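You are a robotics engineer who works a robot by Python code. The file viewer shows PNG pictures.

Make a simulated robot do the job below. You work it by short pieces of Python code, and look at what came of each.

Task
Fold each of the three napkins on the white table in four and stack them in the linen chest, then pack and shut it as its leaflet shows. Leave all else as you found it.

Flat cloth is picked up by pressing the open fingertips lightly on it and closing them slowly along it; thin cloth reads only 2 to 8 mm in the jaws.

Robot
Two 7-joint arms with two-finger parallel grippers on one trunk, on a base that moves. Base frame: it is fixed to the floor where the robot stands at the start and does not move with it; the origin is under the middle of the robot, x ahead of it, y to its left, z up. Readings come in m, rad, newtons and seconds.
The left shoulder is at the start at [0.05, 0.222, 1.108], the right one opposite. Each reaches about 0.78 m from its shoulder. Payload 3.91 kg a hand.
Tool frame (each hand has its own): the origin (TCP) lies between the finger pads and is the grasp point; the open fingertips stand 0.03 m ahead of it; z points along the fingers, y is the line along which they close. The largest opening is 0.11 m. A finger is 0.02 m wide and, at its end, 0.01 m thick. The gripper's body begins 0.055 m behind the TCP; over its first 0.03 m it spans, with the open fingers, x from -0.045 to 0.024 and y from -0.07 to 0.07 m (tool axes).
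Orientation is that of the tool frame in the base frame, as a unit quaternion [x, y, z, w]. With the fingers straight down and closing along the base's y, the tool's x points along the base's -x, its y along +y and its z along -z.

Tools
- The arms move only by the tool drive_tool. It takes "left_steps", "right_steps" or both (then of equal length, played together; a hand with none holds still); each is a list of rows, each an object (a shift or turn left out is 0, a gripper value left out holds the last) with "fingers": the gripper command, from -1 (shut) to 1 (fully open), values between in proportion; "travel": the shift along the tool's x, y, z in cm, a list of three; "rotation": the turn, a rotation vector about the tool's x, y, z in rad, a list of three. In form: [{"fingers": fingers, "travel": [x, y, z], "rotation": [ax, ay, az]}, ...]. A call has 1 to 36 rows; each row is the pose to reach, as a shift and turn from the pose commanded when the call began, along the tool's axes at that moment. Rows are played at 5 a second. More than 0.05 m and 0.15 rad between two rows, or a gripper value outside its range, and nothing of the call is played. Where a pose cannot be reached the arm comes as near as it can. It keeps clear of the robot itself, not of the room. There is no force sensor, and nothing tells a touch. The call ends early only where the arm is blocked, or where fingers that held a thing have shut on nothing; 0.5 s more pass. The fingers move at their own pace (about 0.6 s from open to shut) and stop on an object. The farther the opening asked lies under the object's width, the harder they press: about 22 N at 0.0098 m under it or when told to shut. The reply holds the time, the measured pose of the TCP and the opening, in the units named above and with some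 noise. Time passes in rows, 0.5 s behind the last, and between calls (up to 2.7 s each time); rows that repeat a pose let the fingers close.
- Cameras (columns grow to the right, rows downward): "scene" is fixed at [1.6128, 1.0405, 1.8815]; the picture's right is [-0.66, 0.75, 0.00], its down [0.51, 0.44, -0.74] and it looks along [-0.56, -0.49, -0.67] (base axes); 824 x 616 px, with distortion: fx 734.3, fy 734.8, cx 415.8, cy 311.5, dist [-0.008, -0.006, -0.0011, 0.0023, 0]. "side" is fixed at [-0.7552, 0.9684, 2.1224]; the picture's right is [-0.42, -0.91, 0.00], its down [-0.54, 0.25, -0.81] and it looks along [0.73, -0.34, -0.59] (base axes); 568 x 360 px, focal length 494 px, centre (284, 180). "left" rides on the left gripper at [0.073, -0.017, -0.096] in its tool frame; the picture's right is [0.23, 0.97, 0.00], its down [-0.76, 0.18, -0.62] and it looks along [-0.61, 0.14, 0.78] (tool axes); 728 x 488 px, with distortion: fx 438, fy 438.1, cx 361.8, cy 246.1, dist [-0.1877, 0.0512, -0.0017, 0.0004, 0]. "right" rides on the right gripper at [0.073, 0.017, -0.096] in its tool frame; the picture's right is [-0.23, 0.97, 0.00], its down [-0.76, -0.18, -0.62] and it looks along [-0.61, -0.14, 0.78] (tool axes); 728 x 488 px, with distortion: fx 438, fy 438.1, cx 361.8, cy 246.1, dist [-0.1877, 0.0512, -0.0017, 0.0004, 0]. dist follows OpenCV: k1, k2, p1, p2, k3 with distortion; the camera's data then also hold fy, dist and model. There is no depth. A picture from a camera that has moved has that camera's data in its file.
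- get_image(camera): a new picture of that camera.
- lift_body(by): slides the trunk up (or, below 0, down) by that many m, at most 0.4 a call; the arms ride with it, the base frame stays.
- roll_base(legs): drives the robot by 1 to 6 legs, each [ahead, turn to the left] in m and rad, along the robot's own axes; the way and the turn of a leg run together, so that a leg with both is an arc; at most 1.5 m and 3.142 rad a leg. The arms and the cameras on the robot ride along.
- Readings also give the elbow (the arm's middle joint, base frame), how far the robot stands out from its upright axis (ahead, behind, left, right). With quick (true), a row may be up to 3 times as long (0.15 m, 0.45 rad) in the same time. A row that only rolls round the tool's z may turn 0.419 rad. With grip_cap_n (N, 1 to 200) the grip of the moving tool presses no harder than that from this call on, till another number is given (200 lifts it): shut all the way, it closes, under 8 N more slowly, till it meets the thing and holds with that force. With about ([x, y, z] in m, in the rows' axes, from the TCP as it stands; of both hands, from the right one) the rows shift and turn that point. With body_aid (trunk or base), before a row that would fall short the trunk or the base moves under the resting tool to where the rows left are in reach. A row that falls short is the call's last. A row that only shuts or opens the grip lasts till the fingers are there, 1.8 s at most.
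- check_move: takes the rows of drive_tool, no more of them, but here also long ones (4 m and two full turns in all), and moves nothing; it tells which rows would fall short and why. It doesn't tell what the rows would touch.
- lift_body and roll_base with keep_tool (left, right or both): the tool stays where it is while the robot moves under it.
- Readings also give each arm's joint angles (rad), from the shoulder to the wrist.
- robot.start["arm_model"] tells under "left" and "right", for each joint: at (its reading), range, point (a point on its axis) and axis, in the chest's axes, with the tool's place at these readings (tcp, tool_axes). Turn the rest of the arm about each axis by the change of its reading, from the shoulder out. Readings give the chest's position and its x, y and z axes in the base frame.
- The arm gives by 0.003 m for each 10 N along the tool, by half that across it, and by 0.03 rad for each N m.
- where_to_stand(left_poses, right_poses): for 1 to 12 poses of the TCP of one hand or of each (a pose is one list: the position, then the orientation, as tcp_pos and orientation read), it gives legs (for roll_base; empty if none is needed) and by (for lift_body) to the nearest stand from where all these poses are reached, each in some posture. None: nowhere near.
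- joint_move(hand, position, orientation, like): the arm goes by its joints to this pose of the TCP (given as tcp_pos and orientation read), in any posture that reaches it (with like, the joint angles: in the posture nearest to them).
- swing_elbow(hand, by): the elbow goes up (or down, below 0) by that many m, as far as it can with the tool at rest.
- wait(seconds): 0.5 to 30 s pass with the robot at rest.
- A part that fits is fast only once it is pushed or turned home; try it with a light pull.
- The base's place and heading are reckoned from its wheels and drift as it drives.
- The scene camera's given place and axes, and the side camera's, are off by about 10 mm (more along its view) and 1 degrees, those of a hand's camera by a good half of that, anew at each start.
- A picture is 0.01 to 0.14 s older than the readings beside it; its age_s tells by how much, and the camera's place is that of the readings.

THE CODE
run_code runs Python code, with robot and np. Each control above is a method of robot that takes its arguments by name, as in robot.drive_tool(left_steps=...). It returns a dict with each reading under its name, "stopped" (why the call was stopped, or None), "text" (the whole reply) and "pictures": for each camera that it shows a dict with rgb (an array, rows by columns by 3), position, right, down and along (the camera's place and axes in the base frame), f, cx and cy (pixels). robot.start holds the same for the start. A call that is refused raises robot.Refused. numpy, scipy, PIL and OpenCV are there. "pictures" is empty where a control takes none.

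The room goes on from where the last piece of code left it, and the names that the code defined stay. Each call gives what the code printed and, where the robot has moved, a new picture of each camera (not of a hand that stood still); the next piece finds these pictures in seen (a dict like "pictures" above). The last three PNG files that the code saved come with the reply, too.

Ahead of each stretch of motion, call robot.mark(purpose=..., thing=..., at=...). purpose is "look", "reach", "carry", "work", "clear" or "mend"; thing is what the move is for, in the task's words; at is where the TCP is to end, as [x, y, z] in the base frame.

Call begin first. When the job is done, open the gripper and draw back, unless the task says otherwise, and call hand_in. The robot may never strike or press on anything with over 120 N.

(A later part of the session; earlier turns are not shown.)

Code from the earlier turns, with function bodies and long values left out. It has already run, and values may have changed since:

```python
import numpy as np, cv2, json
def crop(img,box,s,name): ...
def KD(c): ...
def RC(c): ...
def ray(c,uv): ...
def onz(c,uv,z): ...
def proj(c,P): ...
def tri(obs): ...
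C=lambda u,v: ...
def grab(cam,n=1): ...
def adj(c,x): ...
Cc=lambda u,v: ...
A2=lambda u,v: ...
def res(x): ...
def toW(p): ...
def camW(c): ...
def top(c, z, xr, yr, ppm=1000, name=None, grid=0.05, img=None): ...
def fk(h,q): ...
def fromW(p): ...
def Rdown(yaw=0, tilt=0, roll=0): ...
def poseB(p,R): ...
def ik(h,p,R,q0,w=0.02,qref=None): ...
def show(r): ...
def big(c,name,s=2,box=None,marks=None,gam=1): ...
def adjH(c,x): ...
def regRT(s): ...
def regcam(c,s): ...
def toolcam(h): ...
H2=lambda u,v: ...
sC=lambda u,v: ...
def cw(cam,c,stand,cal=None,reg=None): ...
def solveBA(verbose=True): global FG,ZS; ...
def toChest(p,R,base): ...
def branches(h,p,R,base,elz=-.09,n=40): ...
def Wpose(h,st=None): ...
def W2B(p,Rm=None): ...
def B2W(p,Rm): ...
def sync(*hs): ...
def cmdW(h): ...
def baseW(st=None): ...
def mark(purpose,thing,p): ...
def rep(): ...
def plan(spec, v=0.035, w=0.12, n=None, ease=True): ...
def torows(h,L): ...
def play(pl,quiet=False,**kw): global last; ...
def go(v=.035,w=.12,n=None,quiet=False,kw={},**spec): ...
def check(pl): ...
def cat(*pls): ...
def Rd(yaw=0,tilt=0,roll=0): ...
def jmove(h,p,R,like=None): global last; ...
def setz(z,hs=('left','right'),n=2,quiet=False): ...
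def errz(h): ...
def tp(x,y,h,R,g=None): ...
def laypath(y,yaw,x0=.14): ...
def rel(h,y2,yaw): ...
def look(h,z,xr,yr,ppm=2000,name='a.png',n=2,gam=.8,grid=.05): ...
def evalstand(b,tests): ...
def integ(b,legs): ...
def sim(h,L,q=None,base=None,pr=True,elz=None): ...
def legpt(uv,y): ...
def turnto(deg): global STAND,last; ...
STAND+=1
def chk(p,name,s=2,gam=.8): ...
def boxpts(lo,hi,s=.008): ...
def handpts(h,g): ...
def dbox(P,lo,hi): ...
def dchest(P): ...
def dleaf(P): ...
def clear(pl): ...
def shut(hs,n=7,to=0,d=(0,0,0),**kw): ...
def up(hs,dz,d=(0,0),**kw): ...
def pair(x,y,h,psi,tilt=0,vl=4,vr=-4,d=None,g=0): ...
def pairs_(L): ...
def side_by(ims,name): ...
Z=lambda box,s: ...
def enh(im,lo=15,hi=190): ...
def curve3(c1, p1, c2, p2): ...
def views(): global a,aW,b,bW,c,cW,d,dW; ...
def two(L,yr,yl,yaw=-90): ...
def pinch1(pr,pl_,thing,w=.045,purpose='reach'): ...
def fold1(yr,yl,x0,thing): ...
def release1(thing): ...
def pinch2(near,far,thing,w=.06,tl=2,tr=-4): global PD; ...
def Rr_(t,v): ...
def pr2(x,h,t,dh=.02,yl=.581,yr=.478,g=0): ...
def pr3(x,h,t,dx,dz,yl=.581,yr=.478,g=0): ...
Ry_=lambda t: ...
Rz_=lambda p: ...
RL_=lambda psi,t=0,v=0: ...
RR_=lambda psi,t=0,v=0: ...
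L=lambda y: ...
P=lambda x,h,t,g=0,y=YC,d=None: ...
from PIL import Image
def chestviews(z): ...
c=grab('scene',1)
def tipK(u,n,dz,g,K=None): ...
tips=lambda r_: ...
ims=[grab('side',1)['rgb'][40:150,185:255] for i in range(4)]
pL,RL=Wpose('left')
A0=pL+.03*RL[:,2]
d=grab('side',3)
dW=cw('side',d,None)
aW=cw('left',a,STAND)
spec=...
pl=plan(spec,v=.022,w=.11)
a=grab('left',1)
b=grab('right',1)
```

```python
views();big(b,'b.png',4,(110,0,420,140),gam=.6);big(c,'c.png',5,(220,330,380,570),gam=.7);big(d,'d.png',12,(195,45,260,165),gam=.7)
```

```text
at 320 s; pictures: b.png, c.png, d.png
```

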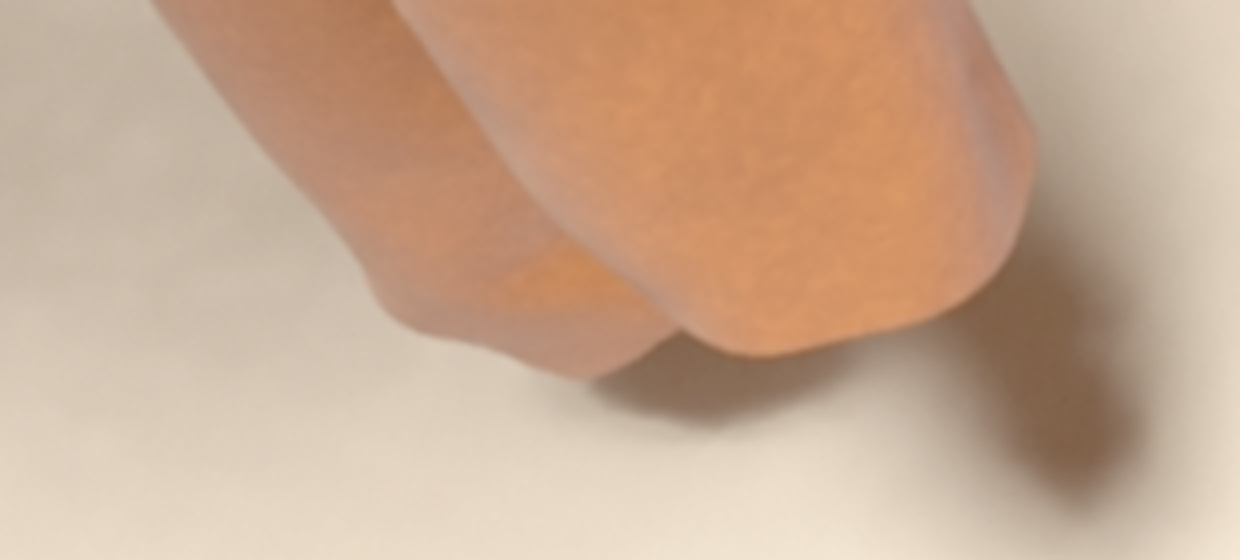

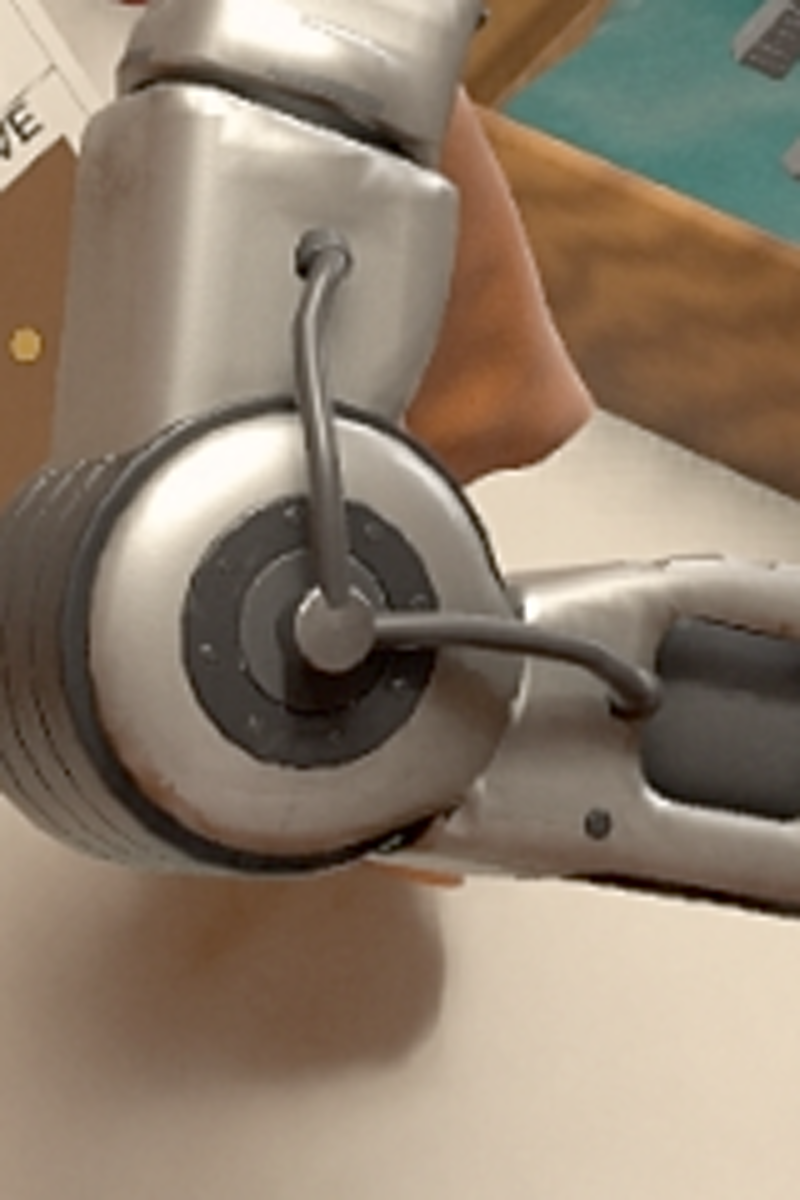

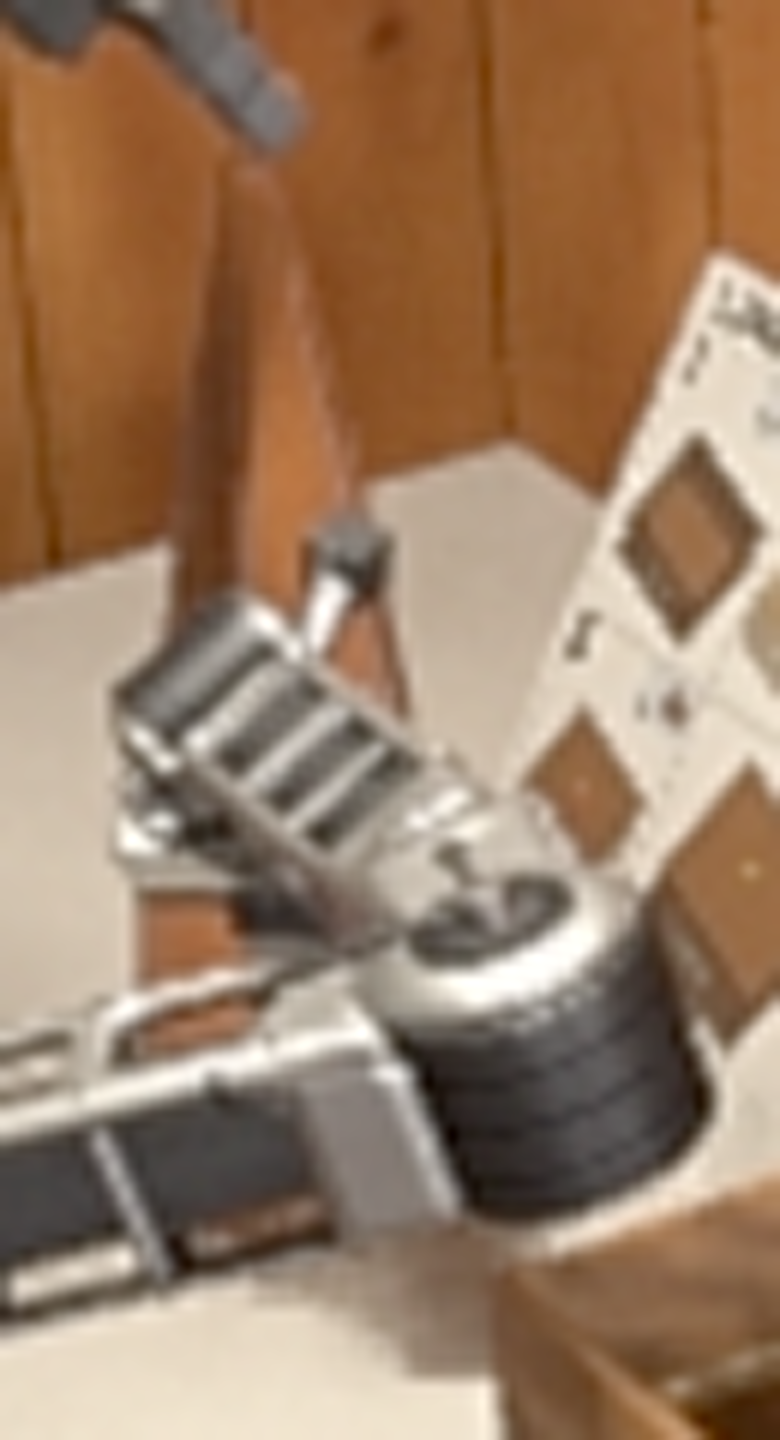

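```python
pl=plan(dict(left=[tp(.35,.875,.49,Rd(-228,32))]),v=.02,w=.1);check(pl);clear(pl)
mark('mend','orange napkin',pl['left'][-1][0]);play(pl)
a=grab('left',1);b=grab('right',1);big(a,'a.png',4,(300,80,580,320),gam=.7);big(b,'b.png',1.5,gam=.7)
```

```text
11 every row is in reach
{'hh': (0.1316, 1), 'ch': (0.3985, 10), 'leaf': (0.3938, 10), 'zmin': (1.2824, 8)}
left p [0.334  0.8752 1.3156] err mm [-0.1  0.2  0.2] rot [ 0.004 -0.001  0.001] open 0.0026 q [ 2.3   0.75 -1.48  1.7   1.69 -1.82 -2.9 ] el [0.15 1.11 1.34]
right p [0.2618 0.7188 1.0872] err mm [-0.  -0.5  0.3] rot [-0.003 -0.003  0.004] open 0.0444 q [ 1.89  0.54 -1.72  2.16 -1.86  0.85  0.81] el [0.13 0.34 1.26]
base [-0.1279  0.7325  1.1795 -0.1368] stopped None {"left joints allow a turn about the tool's z of": [0.0, -5.934]}
at 323 s; pictures: scene, left, side, a.png, b.png
```

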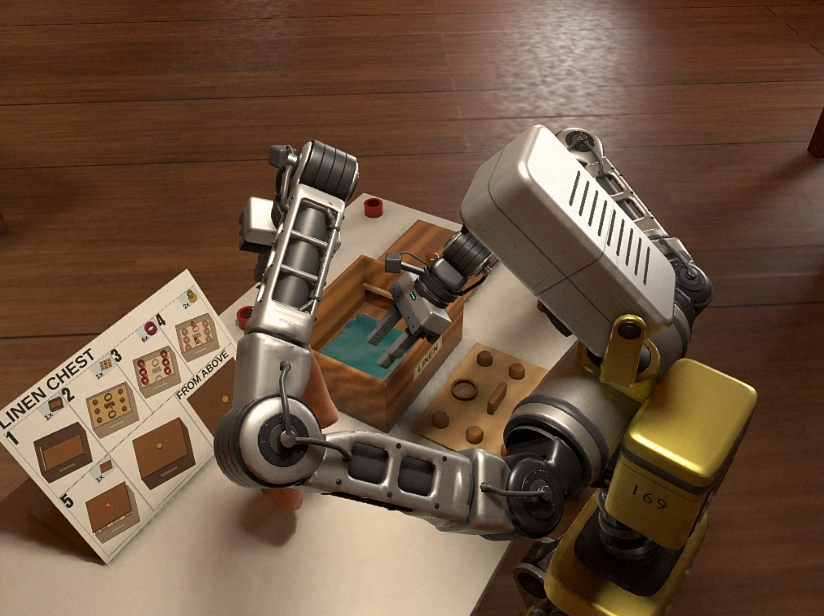

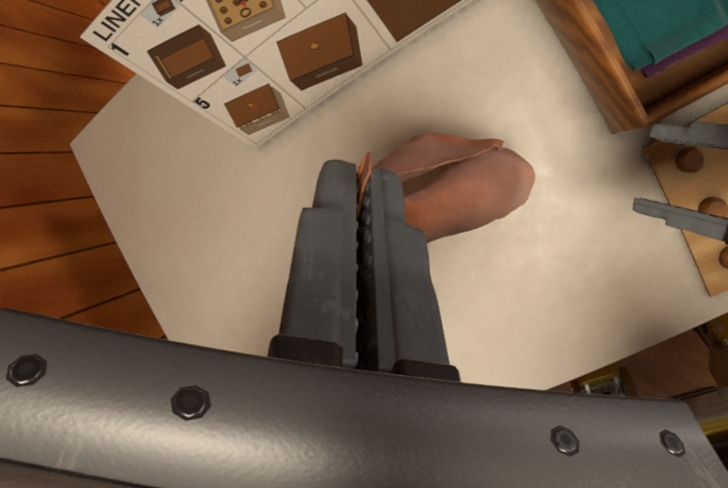

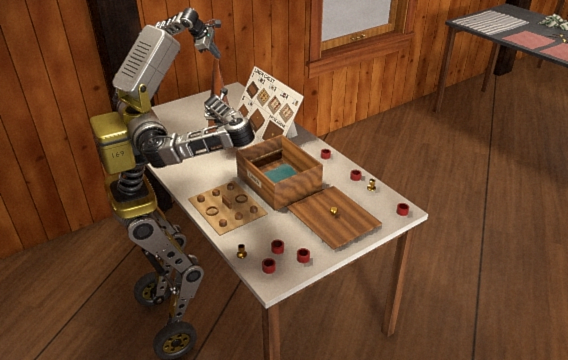

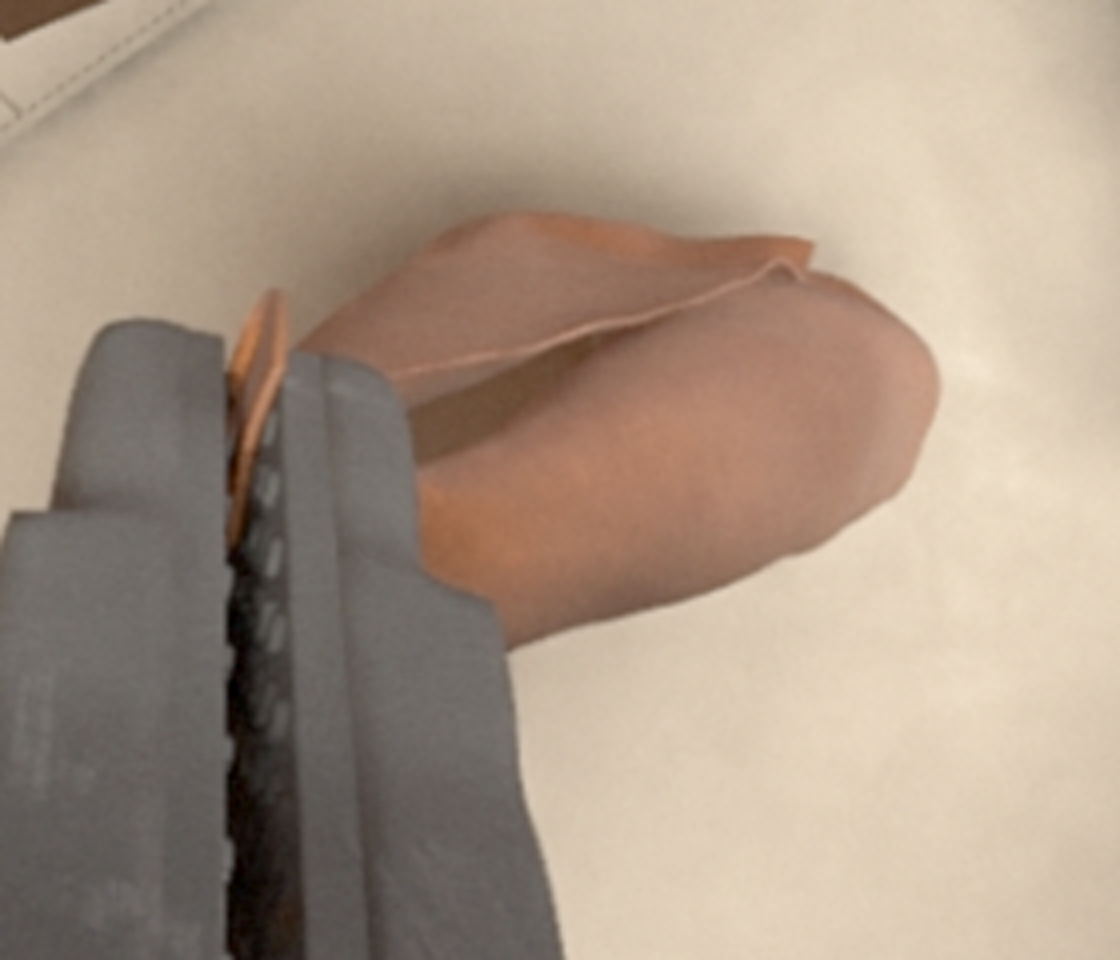

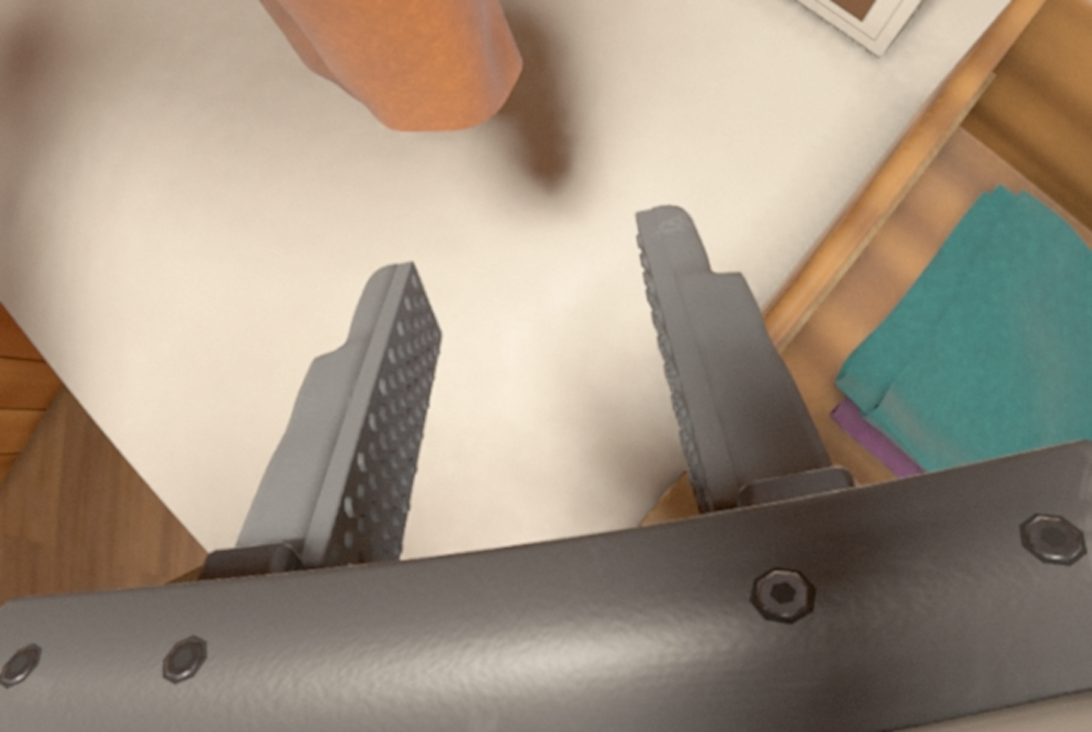

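```python
a=grab('left',8);aW=cw('left',a,STAND);b=grab('right',4);bW=cw('right',b,STAND);c=grab('scene',4);cW=cw('scene',c,None)
big(a,'a.png',9,(390,115,545,250),gam=.6);big(b,'b.png',4,(150,0,400,120),gam=.6)
top(aW,1.005,(.25,.45),(.76,.96),4500,'c.png',.025,img=(255*(a['rgb']/255.)**.6).astype(np.uint8))
```

```text
at 323 s; pictures: a.png, b.png, c.png
```

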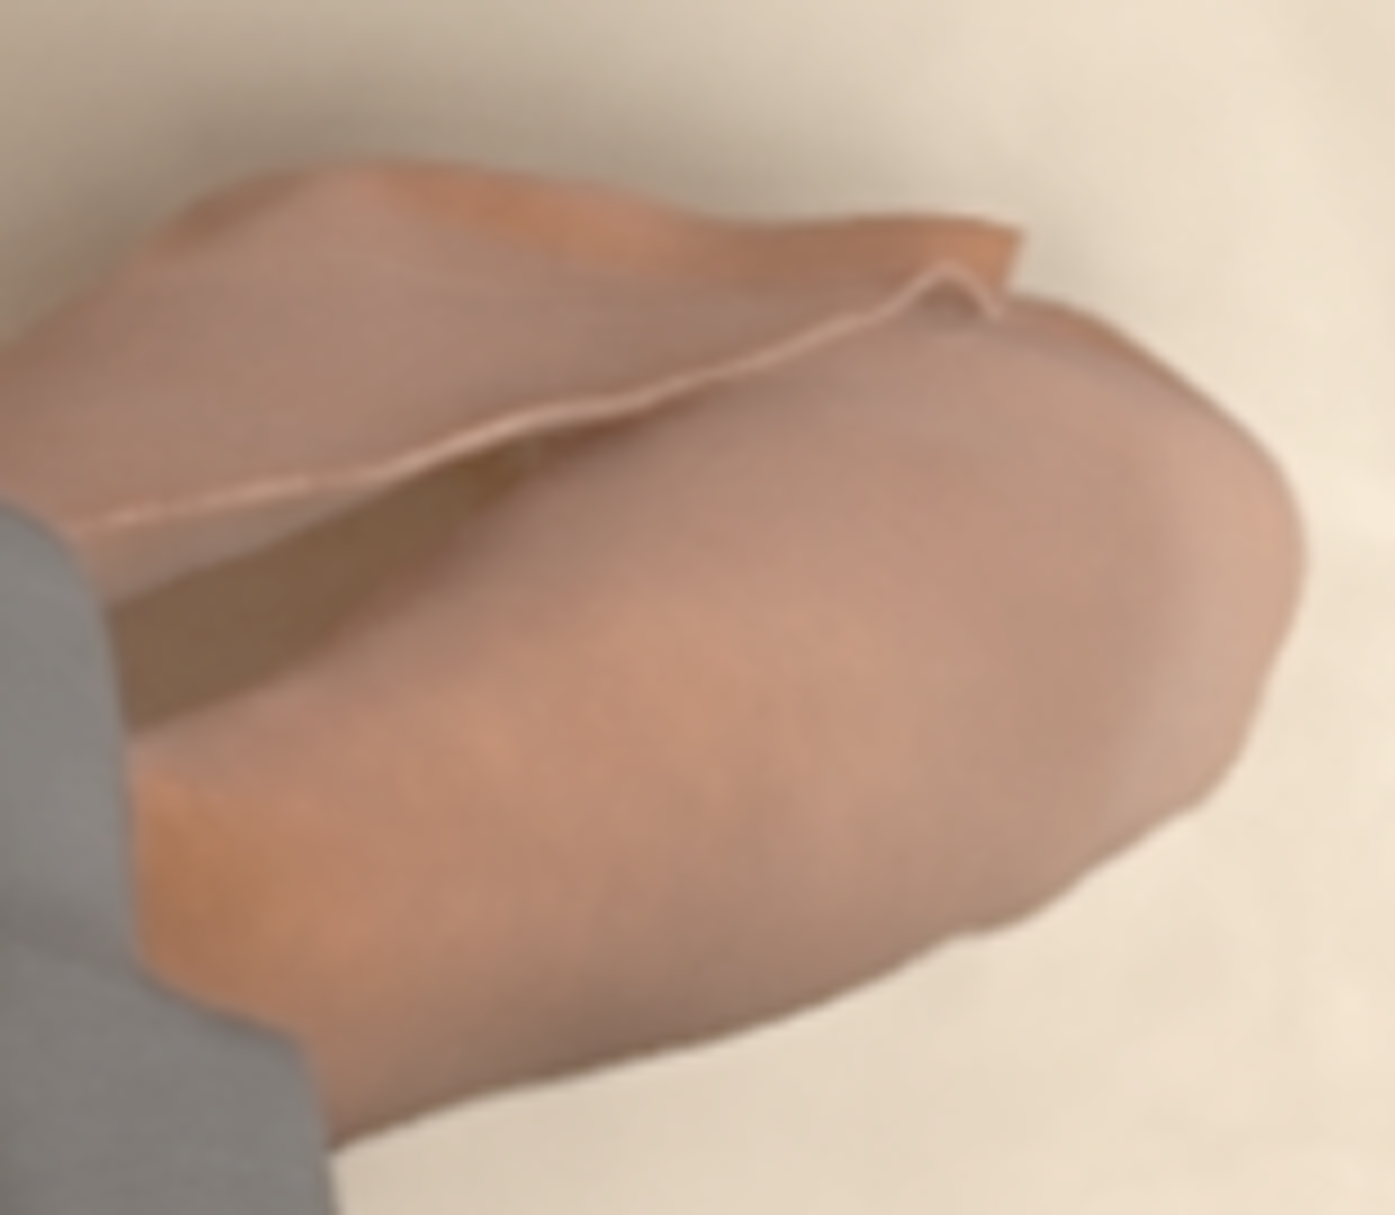

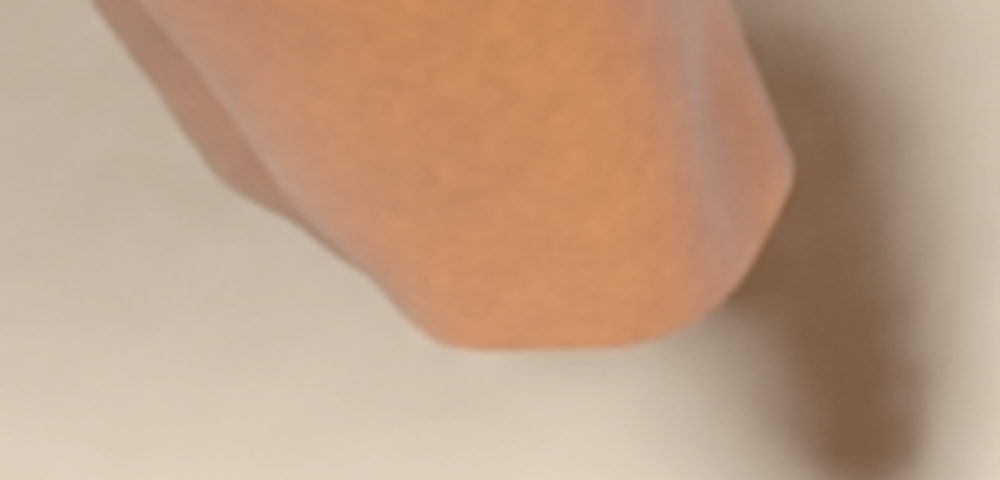

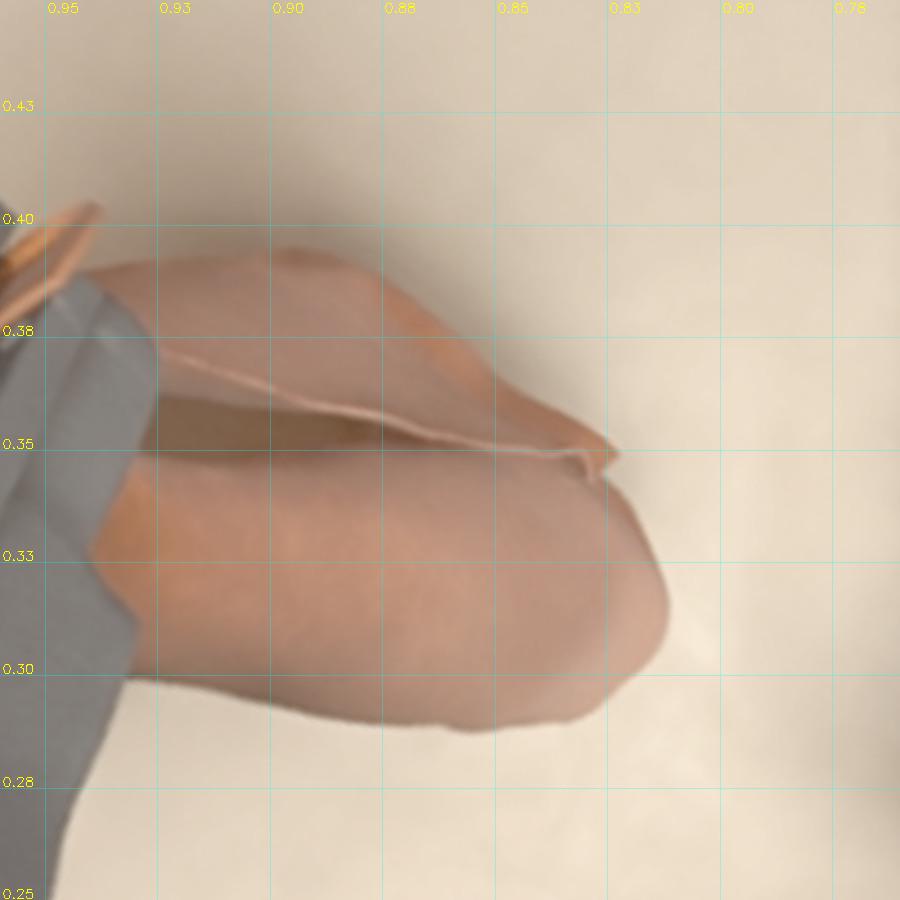

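```python
print(tri([(aW,np.array([535,176])),(cW,np.array([337,421]))]))
K=onz(aW,np.array([[390+1022/9+1,115+232/9-2.6]]),1.013)[0];print(K)
ps=68;u_=np.array([np.cos(np.radians(ps)),np.sin(np.radians(ps)),0]);n_=np.array([-u_[1],u_[0],0]);Rp=RR_(ps,0,47)
pl=plan(dict(right=[tipK(-.055,-.005,.018,.035,K),tipK(-.022,-.005,.004,.035,K)]),v=[.025,.018]);check(pl);clear(pl)
mark('reach','orange napkin',tipK(.024,-.005,.004,.04,K)[0]);play(pl)
views();big(a,'a.png',5,(420,90,640,270),gam=.7);big(b,'b.png',2,(130,0,590,330),gam=.7)
```

```text
(array([0.304 , 0.8107, 0.9597]), [0.0004, 0.0004])
[0.35   0.8207 1.013 ]
7 every row is in reach
{'hh': (0.1376, 0), 'ch': (0.1091, 6), 'leaf': (0.2532, 6), 'zmin': (1.0097, 6)}
left p [0.3342 0.8756 1.3155] err mm [0.1 0.6 0.1] rot [ 0.002 -0.002  0.002] open 0.0026 q [ 2.3   0.75 -1.48  1.7   1.69 -1.82 -2.9 ] el [0.15 1.11 1.34]
right p [0.3378 0.7787 1.0376] err mm [-0.4  0.6  0.1] rot [ 0.002 -0.001 -0.003] open 0.0355 q [ 1.65  0.34 -1.71  1.69 -1.54  0.63  0.05] el [0.17 0.39 1.2 ]
base [-0.1278  0.7327  1.1795 -0.1368] stopped None {"right joints allow a turn about the tool's z of": [2.967, -2.967]}
at 325 s; pictures: scene, right, side, a.png, b.png
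```

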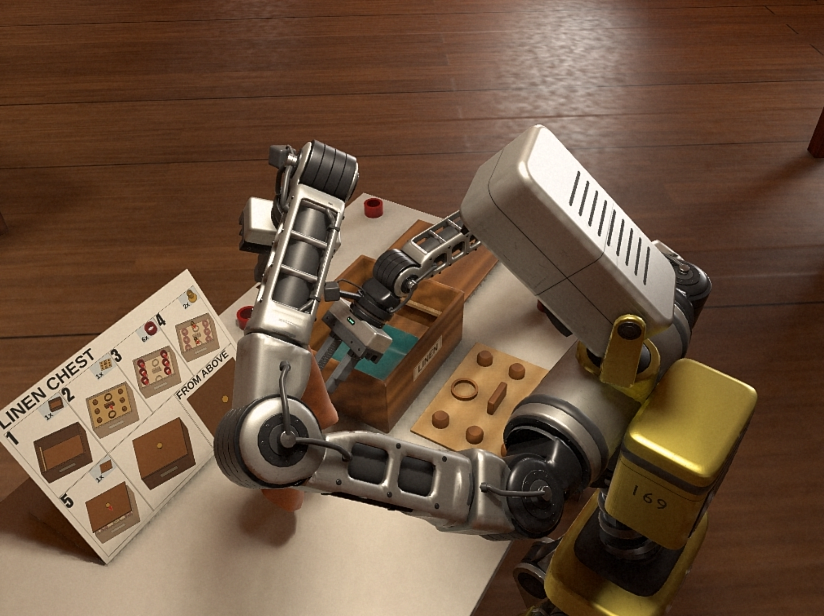

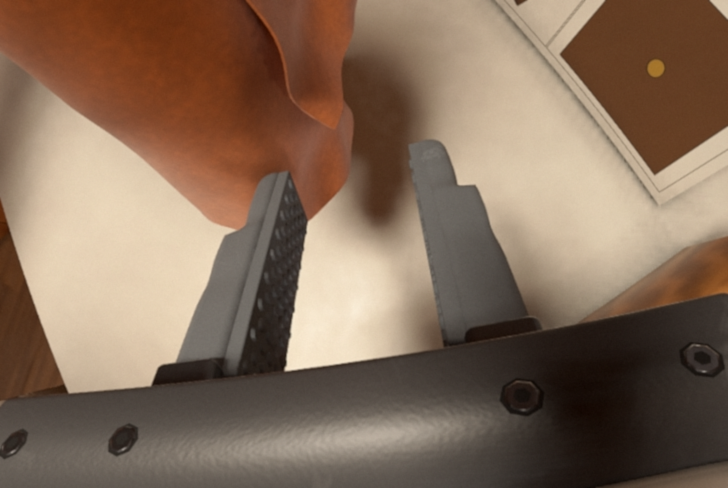

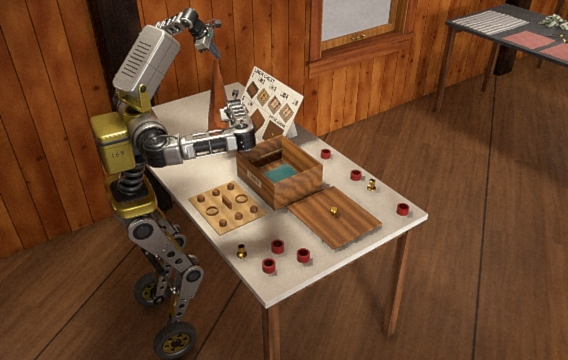

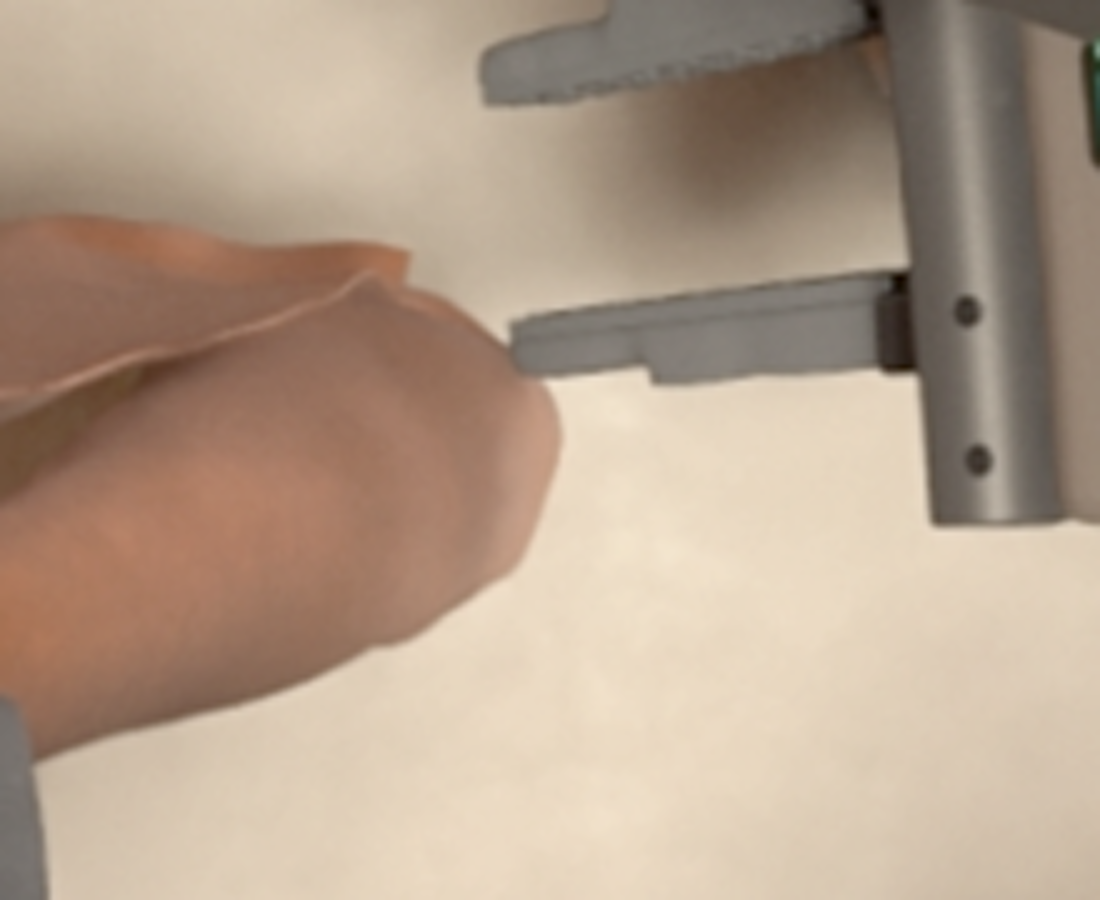

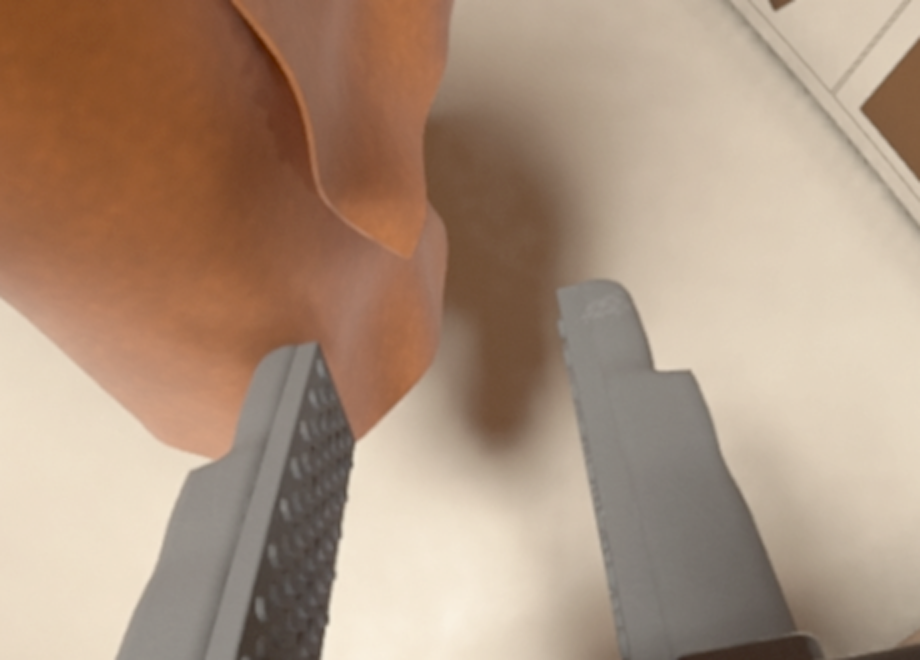

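```python
K=tri([(aW,np.array([420+416/5,90+240/5])),(bW,np.array([130+396/2,250/2]))])[0];print(K)
K[2]=np.clip(K[2],1.005,1.018)
pl=plan(dict(right=[tipK(0,-.007,.004,.035,K),tipK(.012,-.005,.004,.035,K),tipK(.026,-.002,.004,.035,K)]),v=.009);check(pl);clear(pl)
mark('reach','orange napkin',pl['right'][-1][0]);play(pl)
a=grab('left',1);b=grab('right',1);big(a,'a.png',5,(420,90,640,270),gam=.7);big(b,'b.png',2,(130,0,590,380),gam=.7)
```

```text
[0.3502 0.8214 1.0136]
7 every row is in reach
{'hh': (0.1061, 6), 'ch': (0.1094, 0), 'leaf': (0.2398, 6), 'zmin': (1.0099, 0)}
left p [0.3342 0.8756 1.3155] err mm [0.1 0.6 0.1] rot [ 0.002 -0.002  0.002] open 0.0026 q [ 2.3   0.75 -1.48  1.7   1.69 -1.82 -2.9 ] el [0.15 1.11 1.34]
right p [0.3537 0.8245 1.0381] err mm [0.1 0.1 0.1] rot [ 0.002 -0.001 -0.003] open 0.0355 q [ 1.65  0.18 -1.71  1.53 -1.52  0.63  0.04] el [0.18 0.44 1.2 ]
base [-0.1278  0.7327  1.1789 -0.1368] stopped None {"right joints allow a turn about the tool's z of": [4.712, -2.967]}
at 327 s; pictures: scene, right, side, a.png, b.png
```

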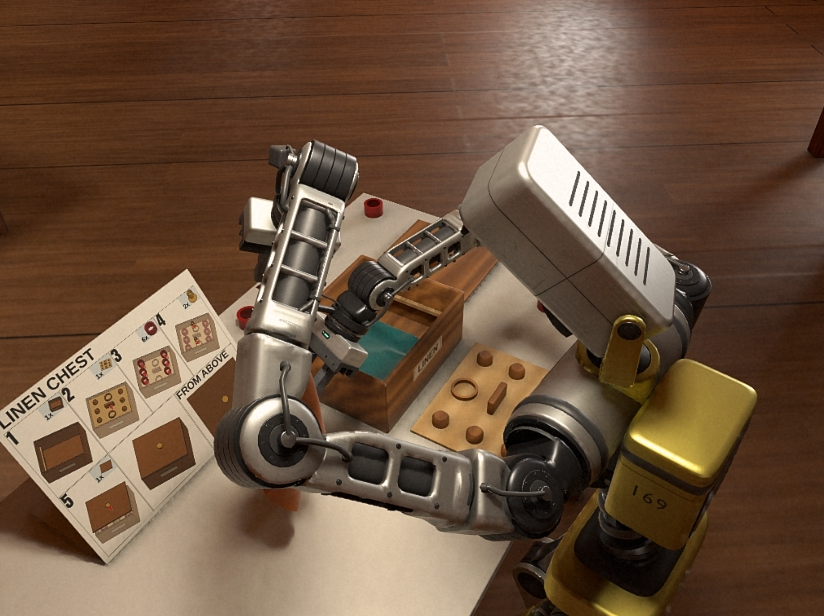

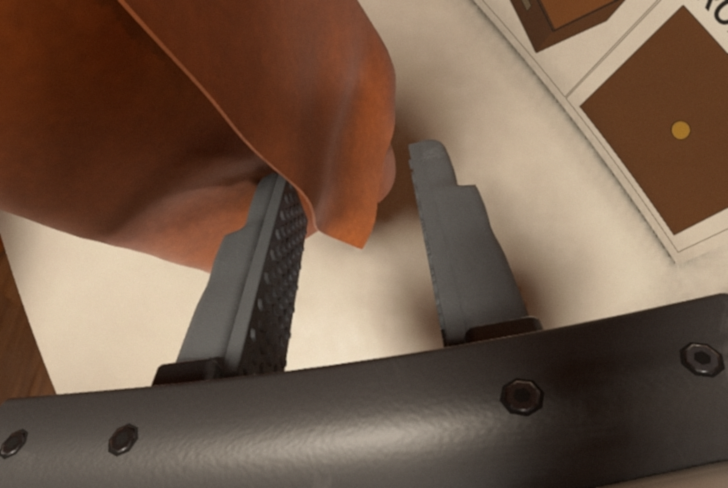

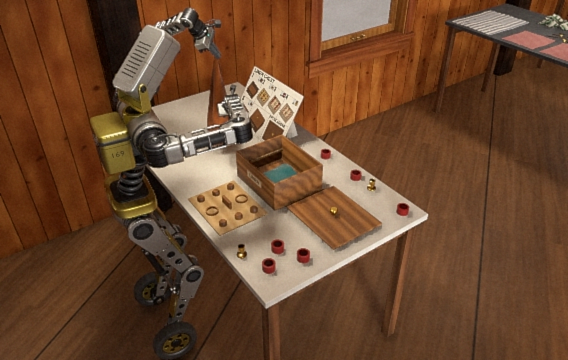

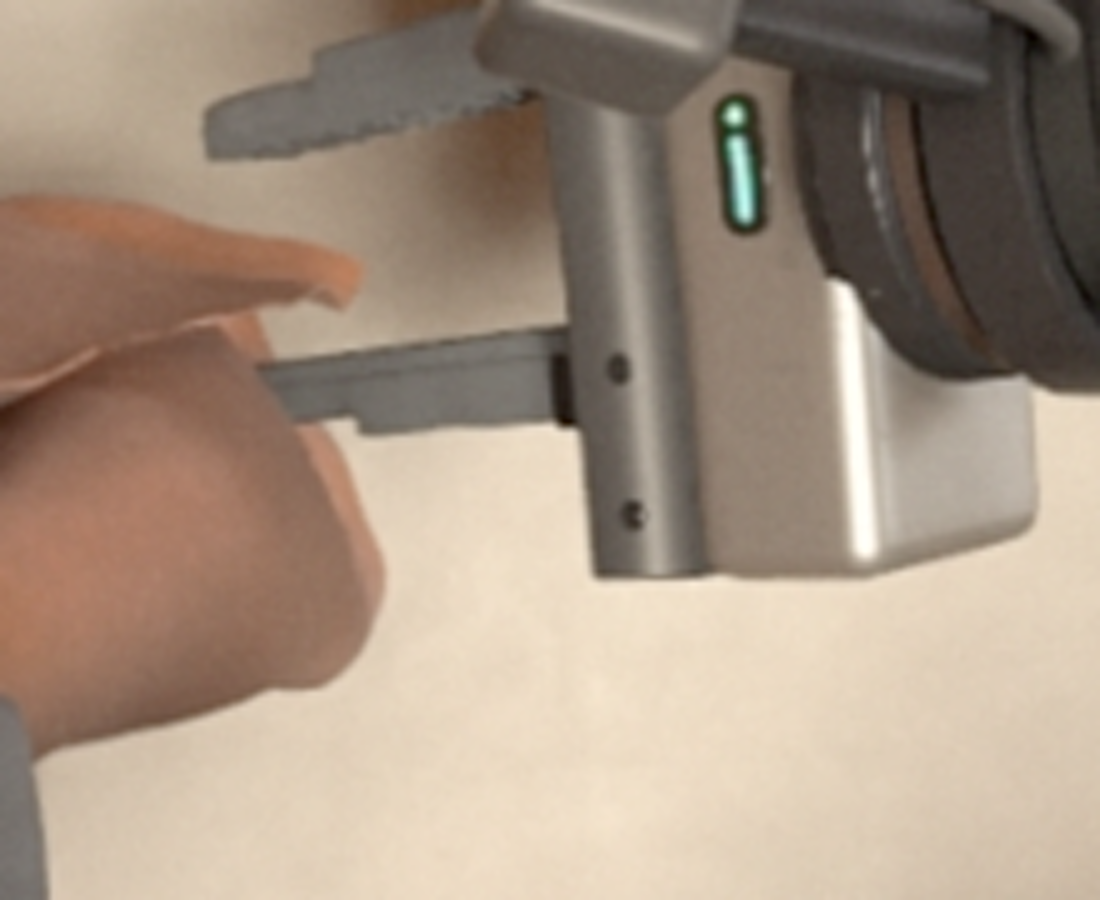

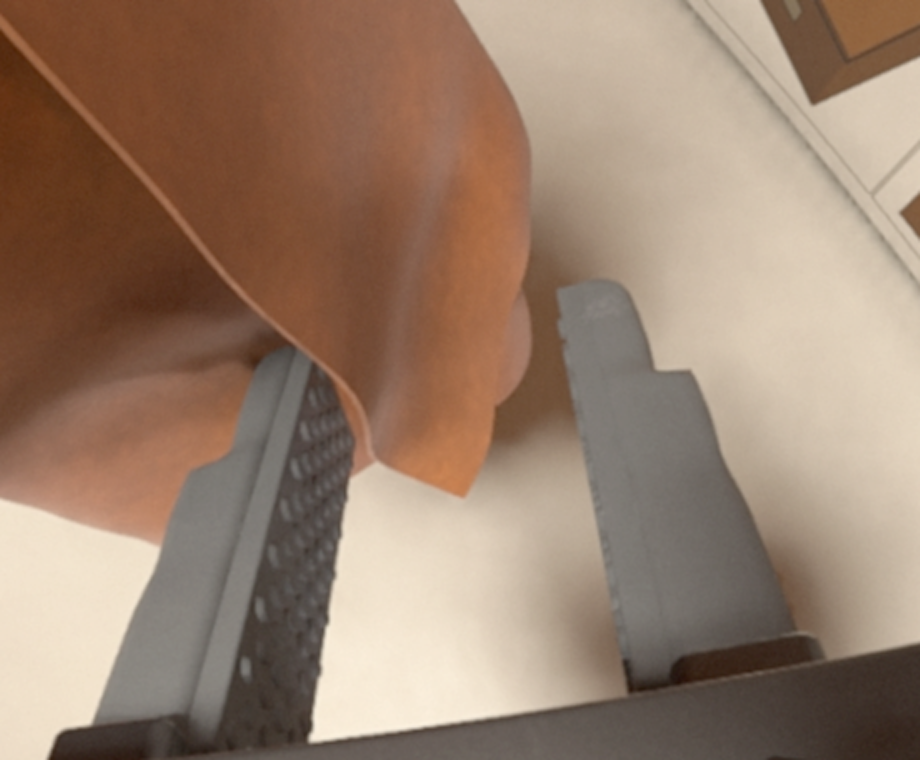

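```python
mark('work','orange napkin',cmdW('right')[0]);shut(['right'],4,d=tuple(n_*.011+[0,0,-.003]))
a=grab('left',1);b=grab('right',1);big(a,'a.png',5,(420,90,640,270),gam=.7);big(b,'b.png',2,(130,0,590,380),gam=.7)
```

```text
left p [0.3342 0.8755 1.3155] err mm [0.1 0.5 0.1] rot [ 0.002 -0.002  0.002] open 0.0026 q [ 2.3   0.75 -1.48  1.7   1.69 -1.82 -2.9 ] el [0.15 1.11 1.34]
right p [0.3436 0.8281 1.0352] err mm [ 0.2 -0.4  0.2] rot [ 0.001 -0.003  0.005] open 0.0019 q [ 1.66  0.18 -1.72  1.56 -1.55  0.62  0.09] el [0.18 0.44 1.2 ]
base [-0.1279  0.7326  1.1789 -0.1368] stopped None {"right joints allow a turn about the tool's z of": [4.887, -2.967]}
at 329 s; pictures: scene, right, side, a.png, b.png
```

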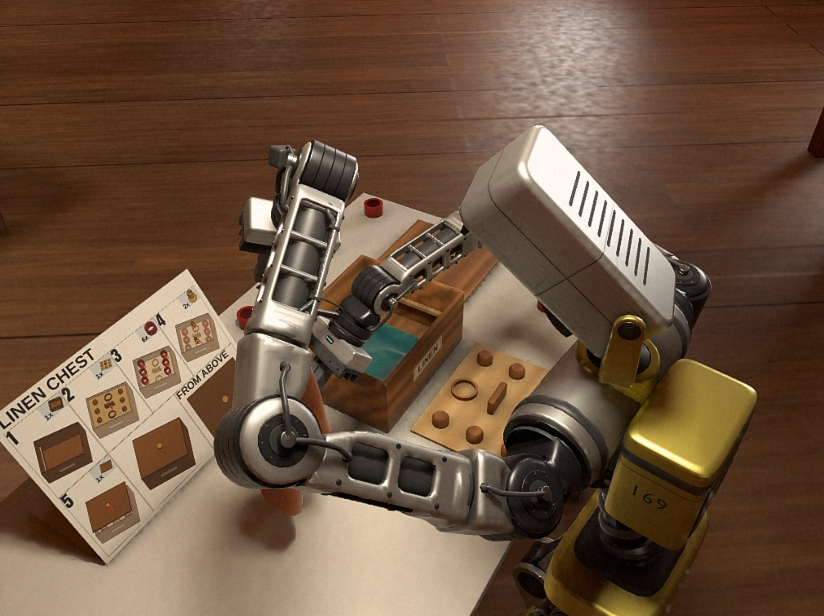

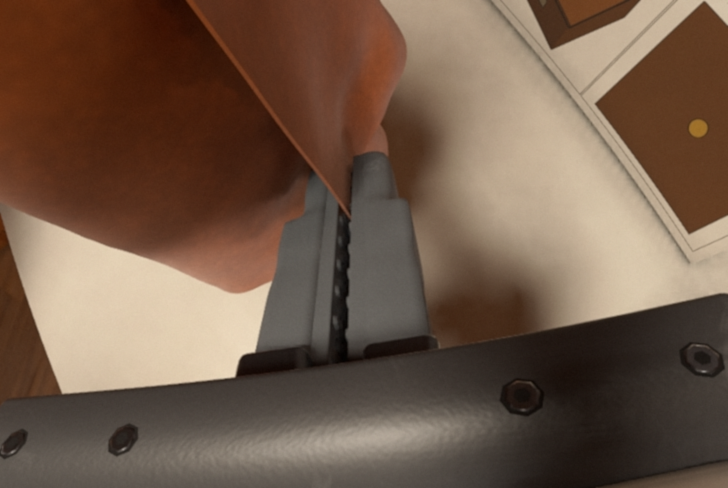

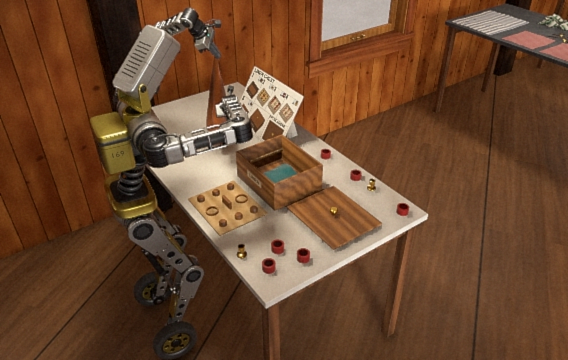

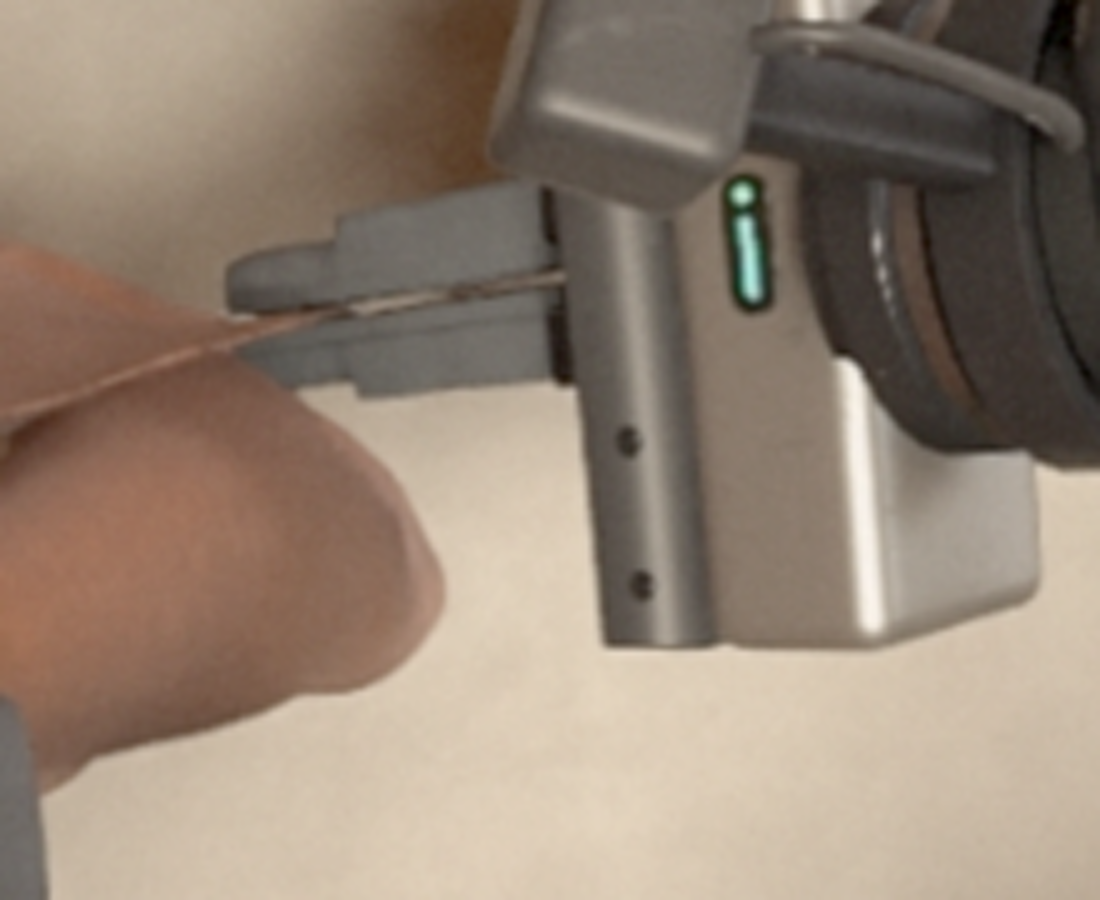

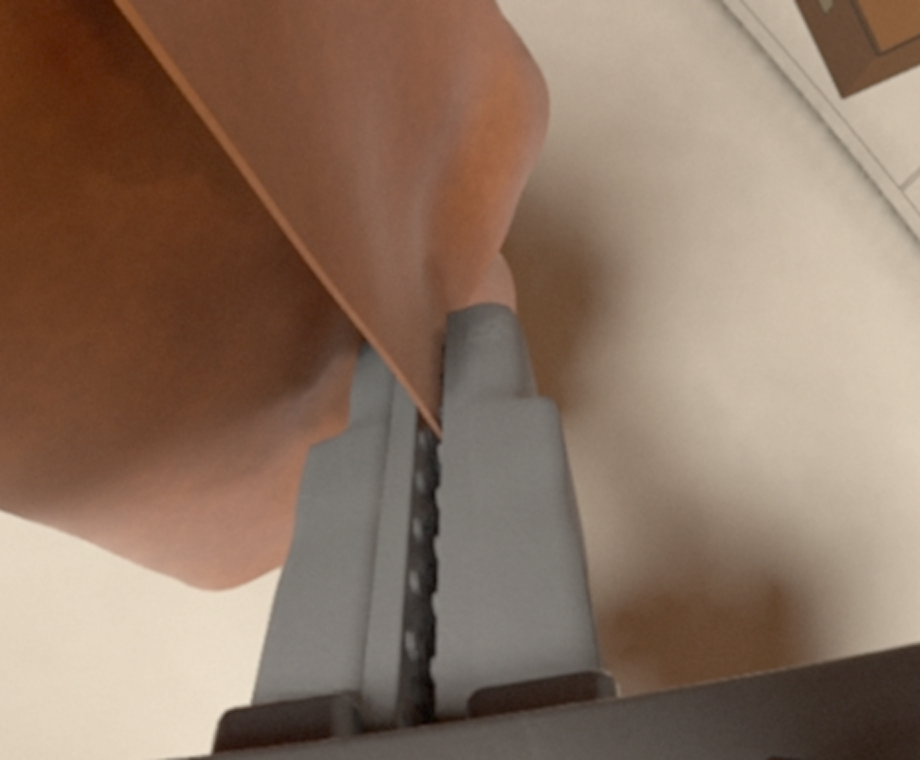

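```python
yr,yl=.742,1.032
spec=dict(right=[tp(.352,.79,.27,RR_(75,0,32),0),tp(.362,.752,.335,RR_(85,0,12)),tp(.385,yr,.375,Rd(-90,12))],
          left=[tp(.355,.94,.48,Rd(-180,31),0),tp(.367,1.0,.43,Rd(-132,23)),tp(.385,yl,.375,Rd(-90,12))])
pl=plan(spec,v=.025,w=.135);check(pl);clear(pl)
print(np.round([np.linalg.norm(tips(l)-tips(r_)) for l,r_ in zip(pl['left'],pl['right'])],3),np.linalg.norm(tips(cmdW('left'))-tips(cmdW('right'))))
mark('work','orange napkin',pl['right'][-1][0]);play(pl)
views();big(c,'c.png',3,(150,230,450,560),gam=.7);big(d,'d.png',8,(170,50,290,190),gam=.7)
Image.fromarray(np.hstack([a['rgb'],b['rgb']])).save('a.png')
```

```text
20 every row is in reach
{'hh': (0.099, 12), 'ch': (0.1227, 0), 'leaf': (0.2581, 0), 'zmin': (1.0113, 0)}
[0.274 0.269 0.265 0.262 0.26  0.259 0.258 0.258 0.257 0.258 0.259 0.261 0.264 0.267 0.27  0.274 0.279 0.283 0.288 0.29 ] 0.27666967342457005
left p [0.3784 1.0316 1.2044] err mm [-0.4 -0.4  0.1] rot [ 0.003 -0.     0.   ] open 0.0026 q [ 2.14  1.06 -1.65  1.53  1.72 -1.83 -0.96] el [0.12 1.18 1.27]
right p [0.3784 0.7423 1.2044] err mm [-0.4  0.3  0.1] rot [ 0.001 -0.002 -0.002] open 0.0019 q [ 2.08 -0.13 -1.65  0.88 -1.25  1.64 -0.68] el [0.15 0.53 1.32]
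base [-0.1279  0.7326  1.1802 -0.1368] stopped None {"left joints allow a turn about the tool's z of": [1.92, -4.014], "right joints allow a turn about the tool's z of": [3.84, -2.269]}
at 336 s; pictures: scene, right, left, side, c.png, d.png, a.png
```

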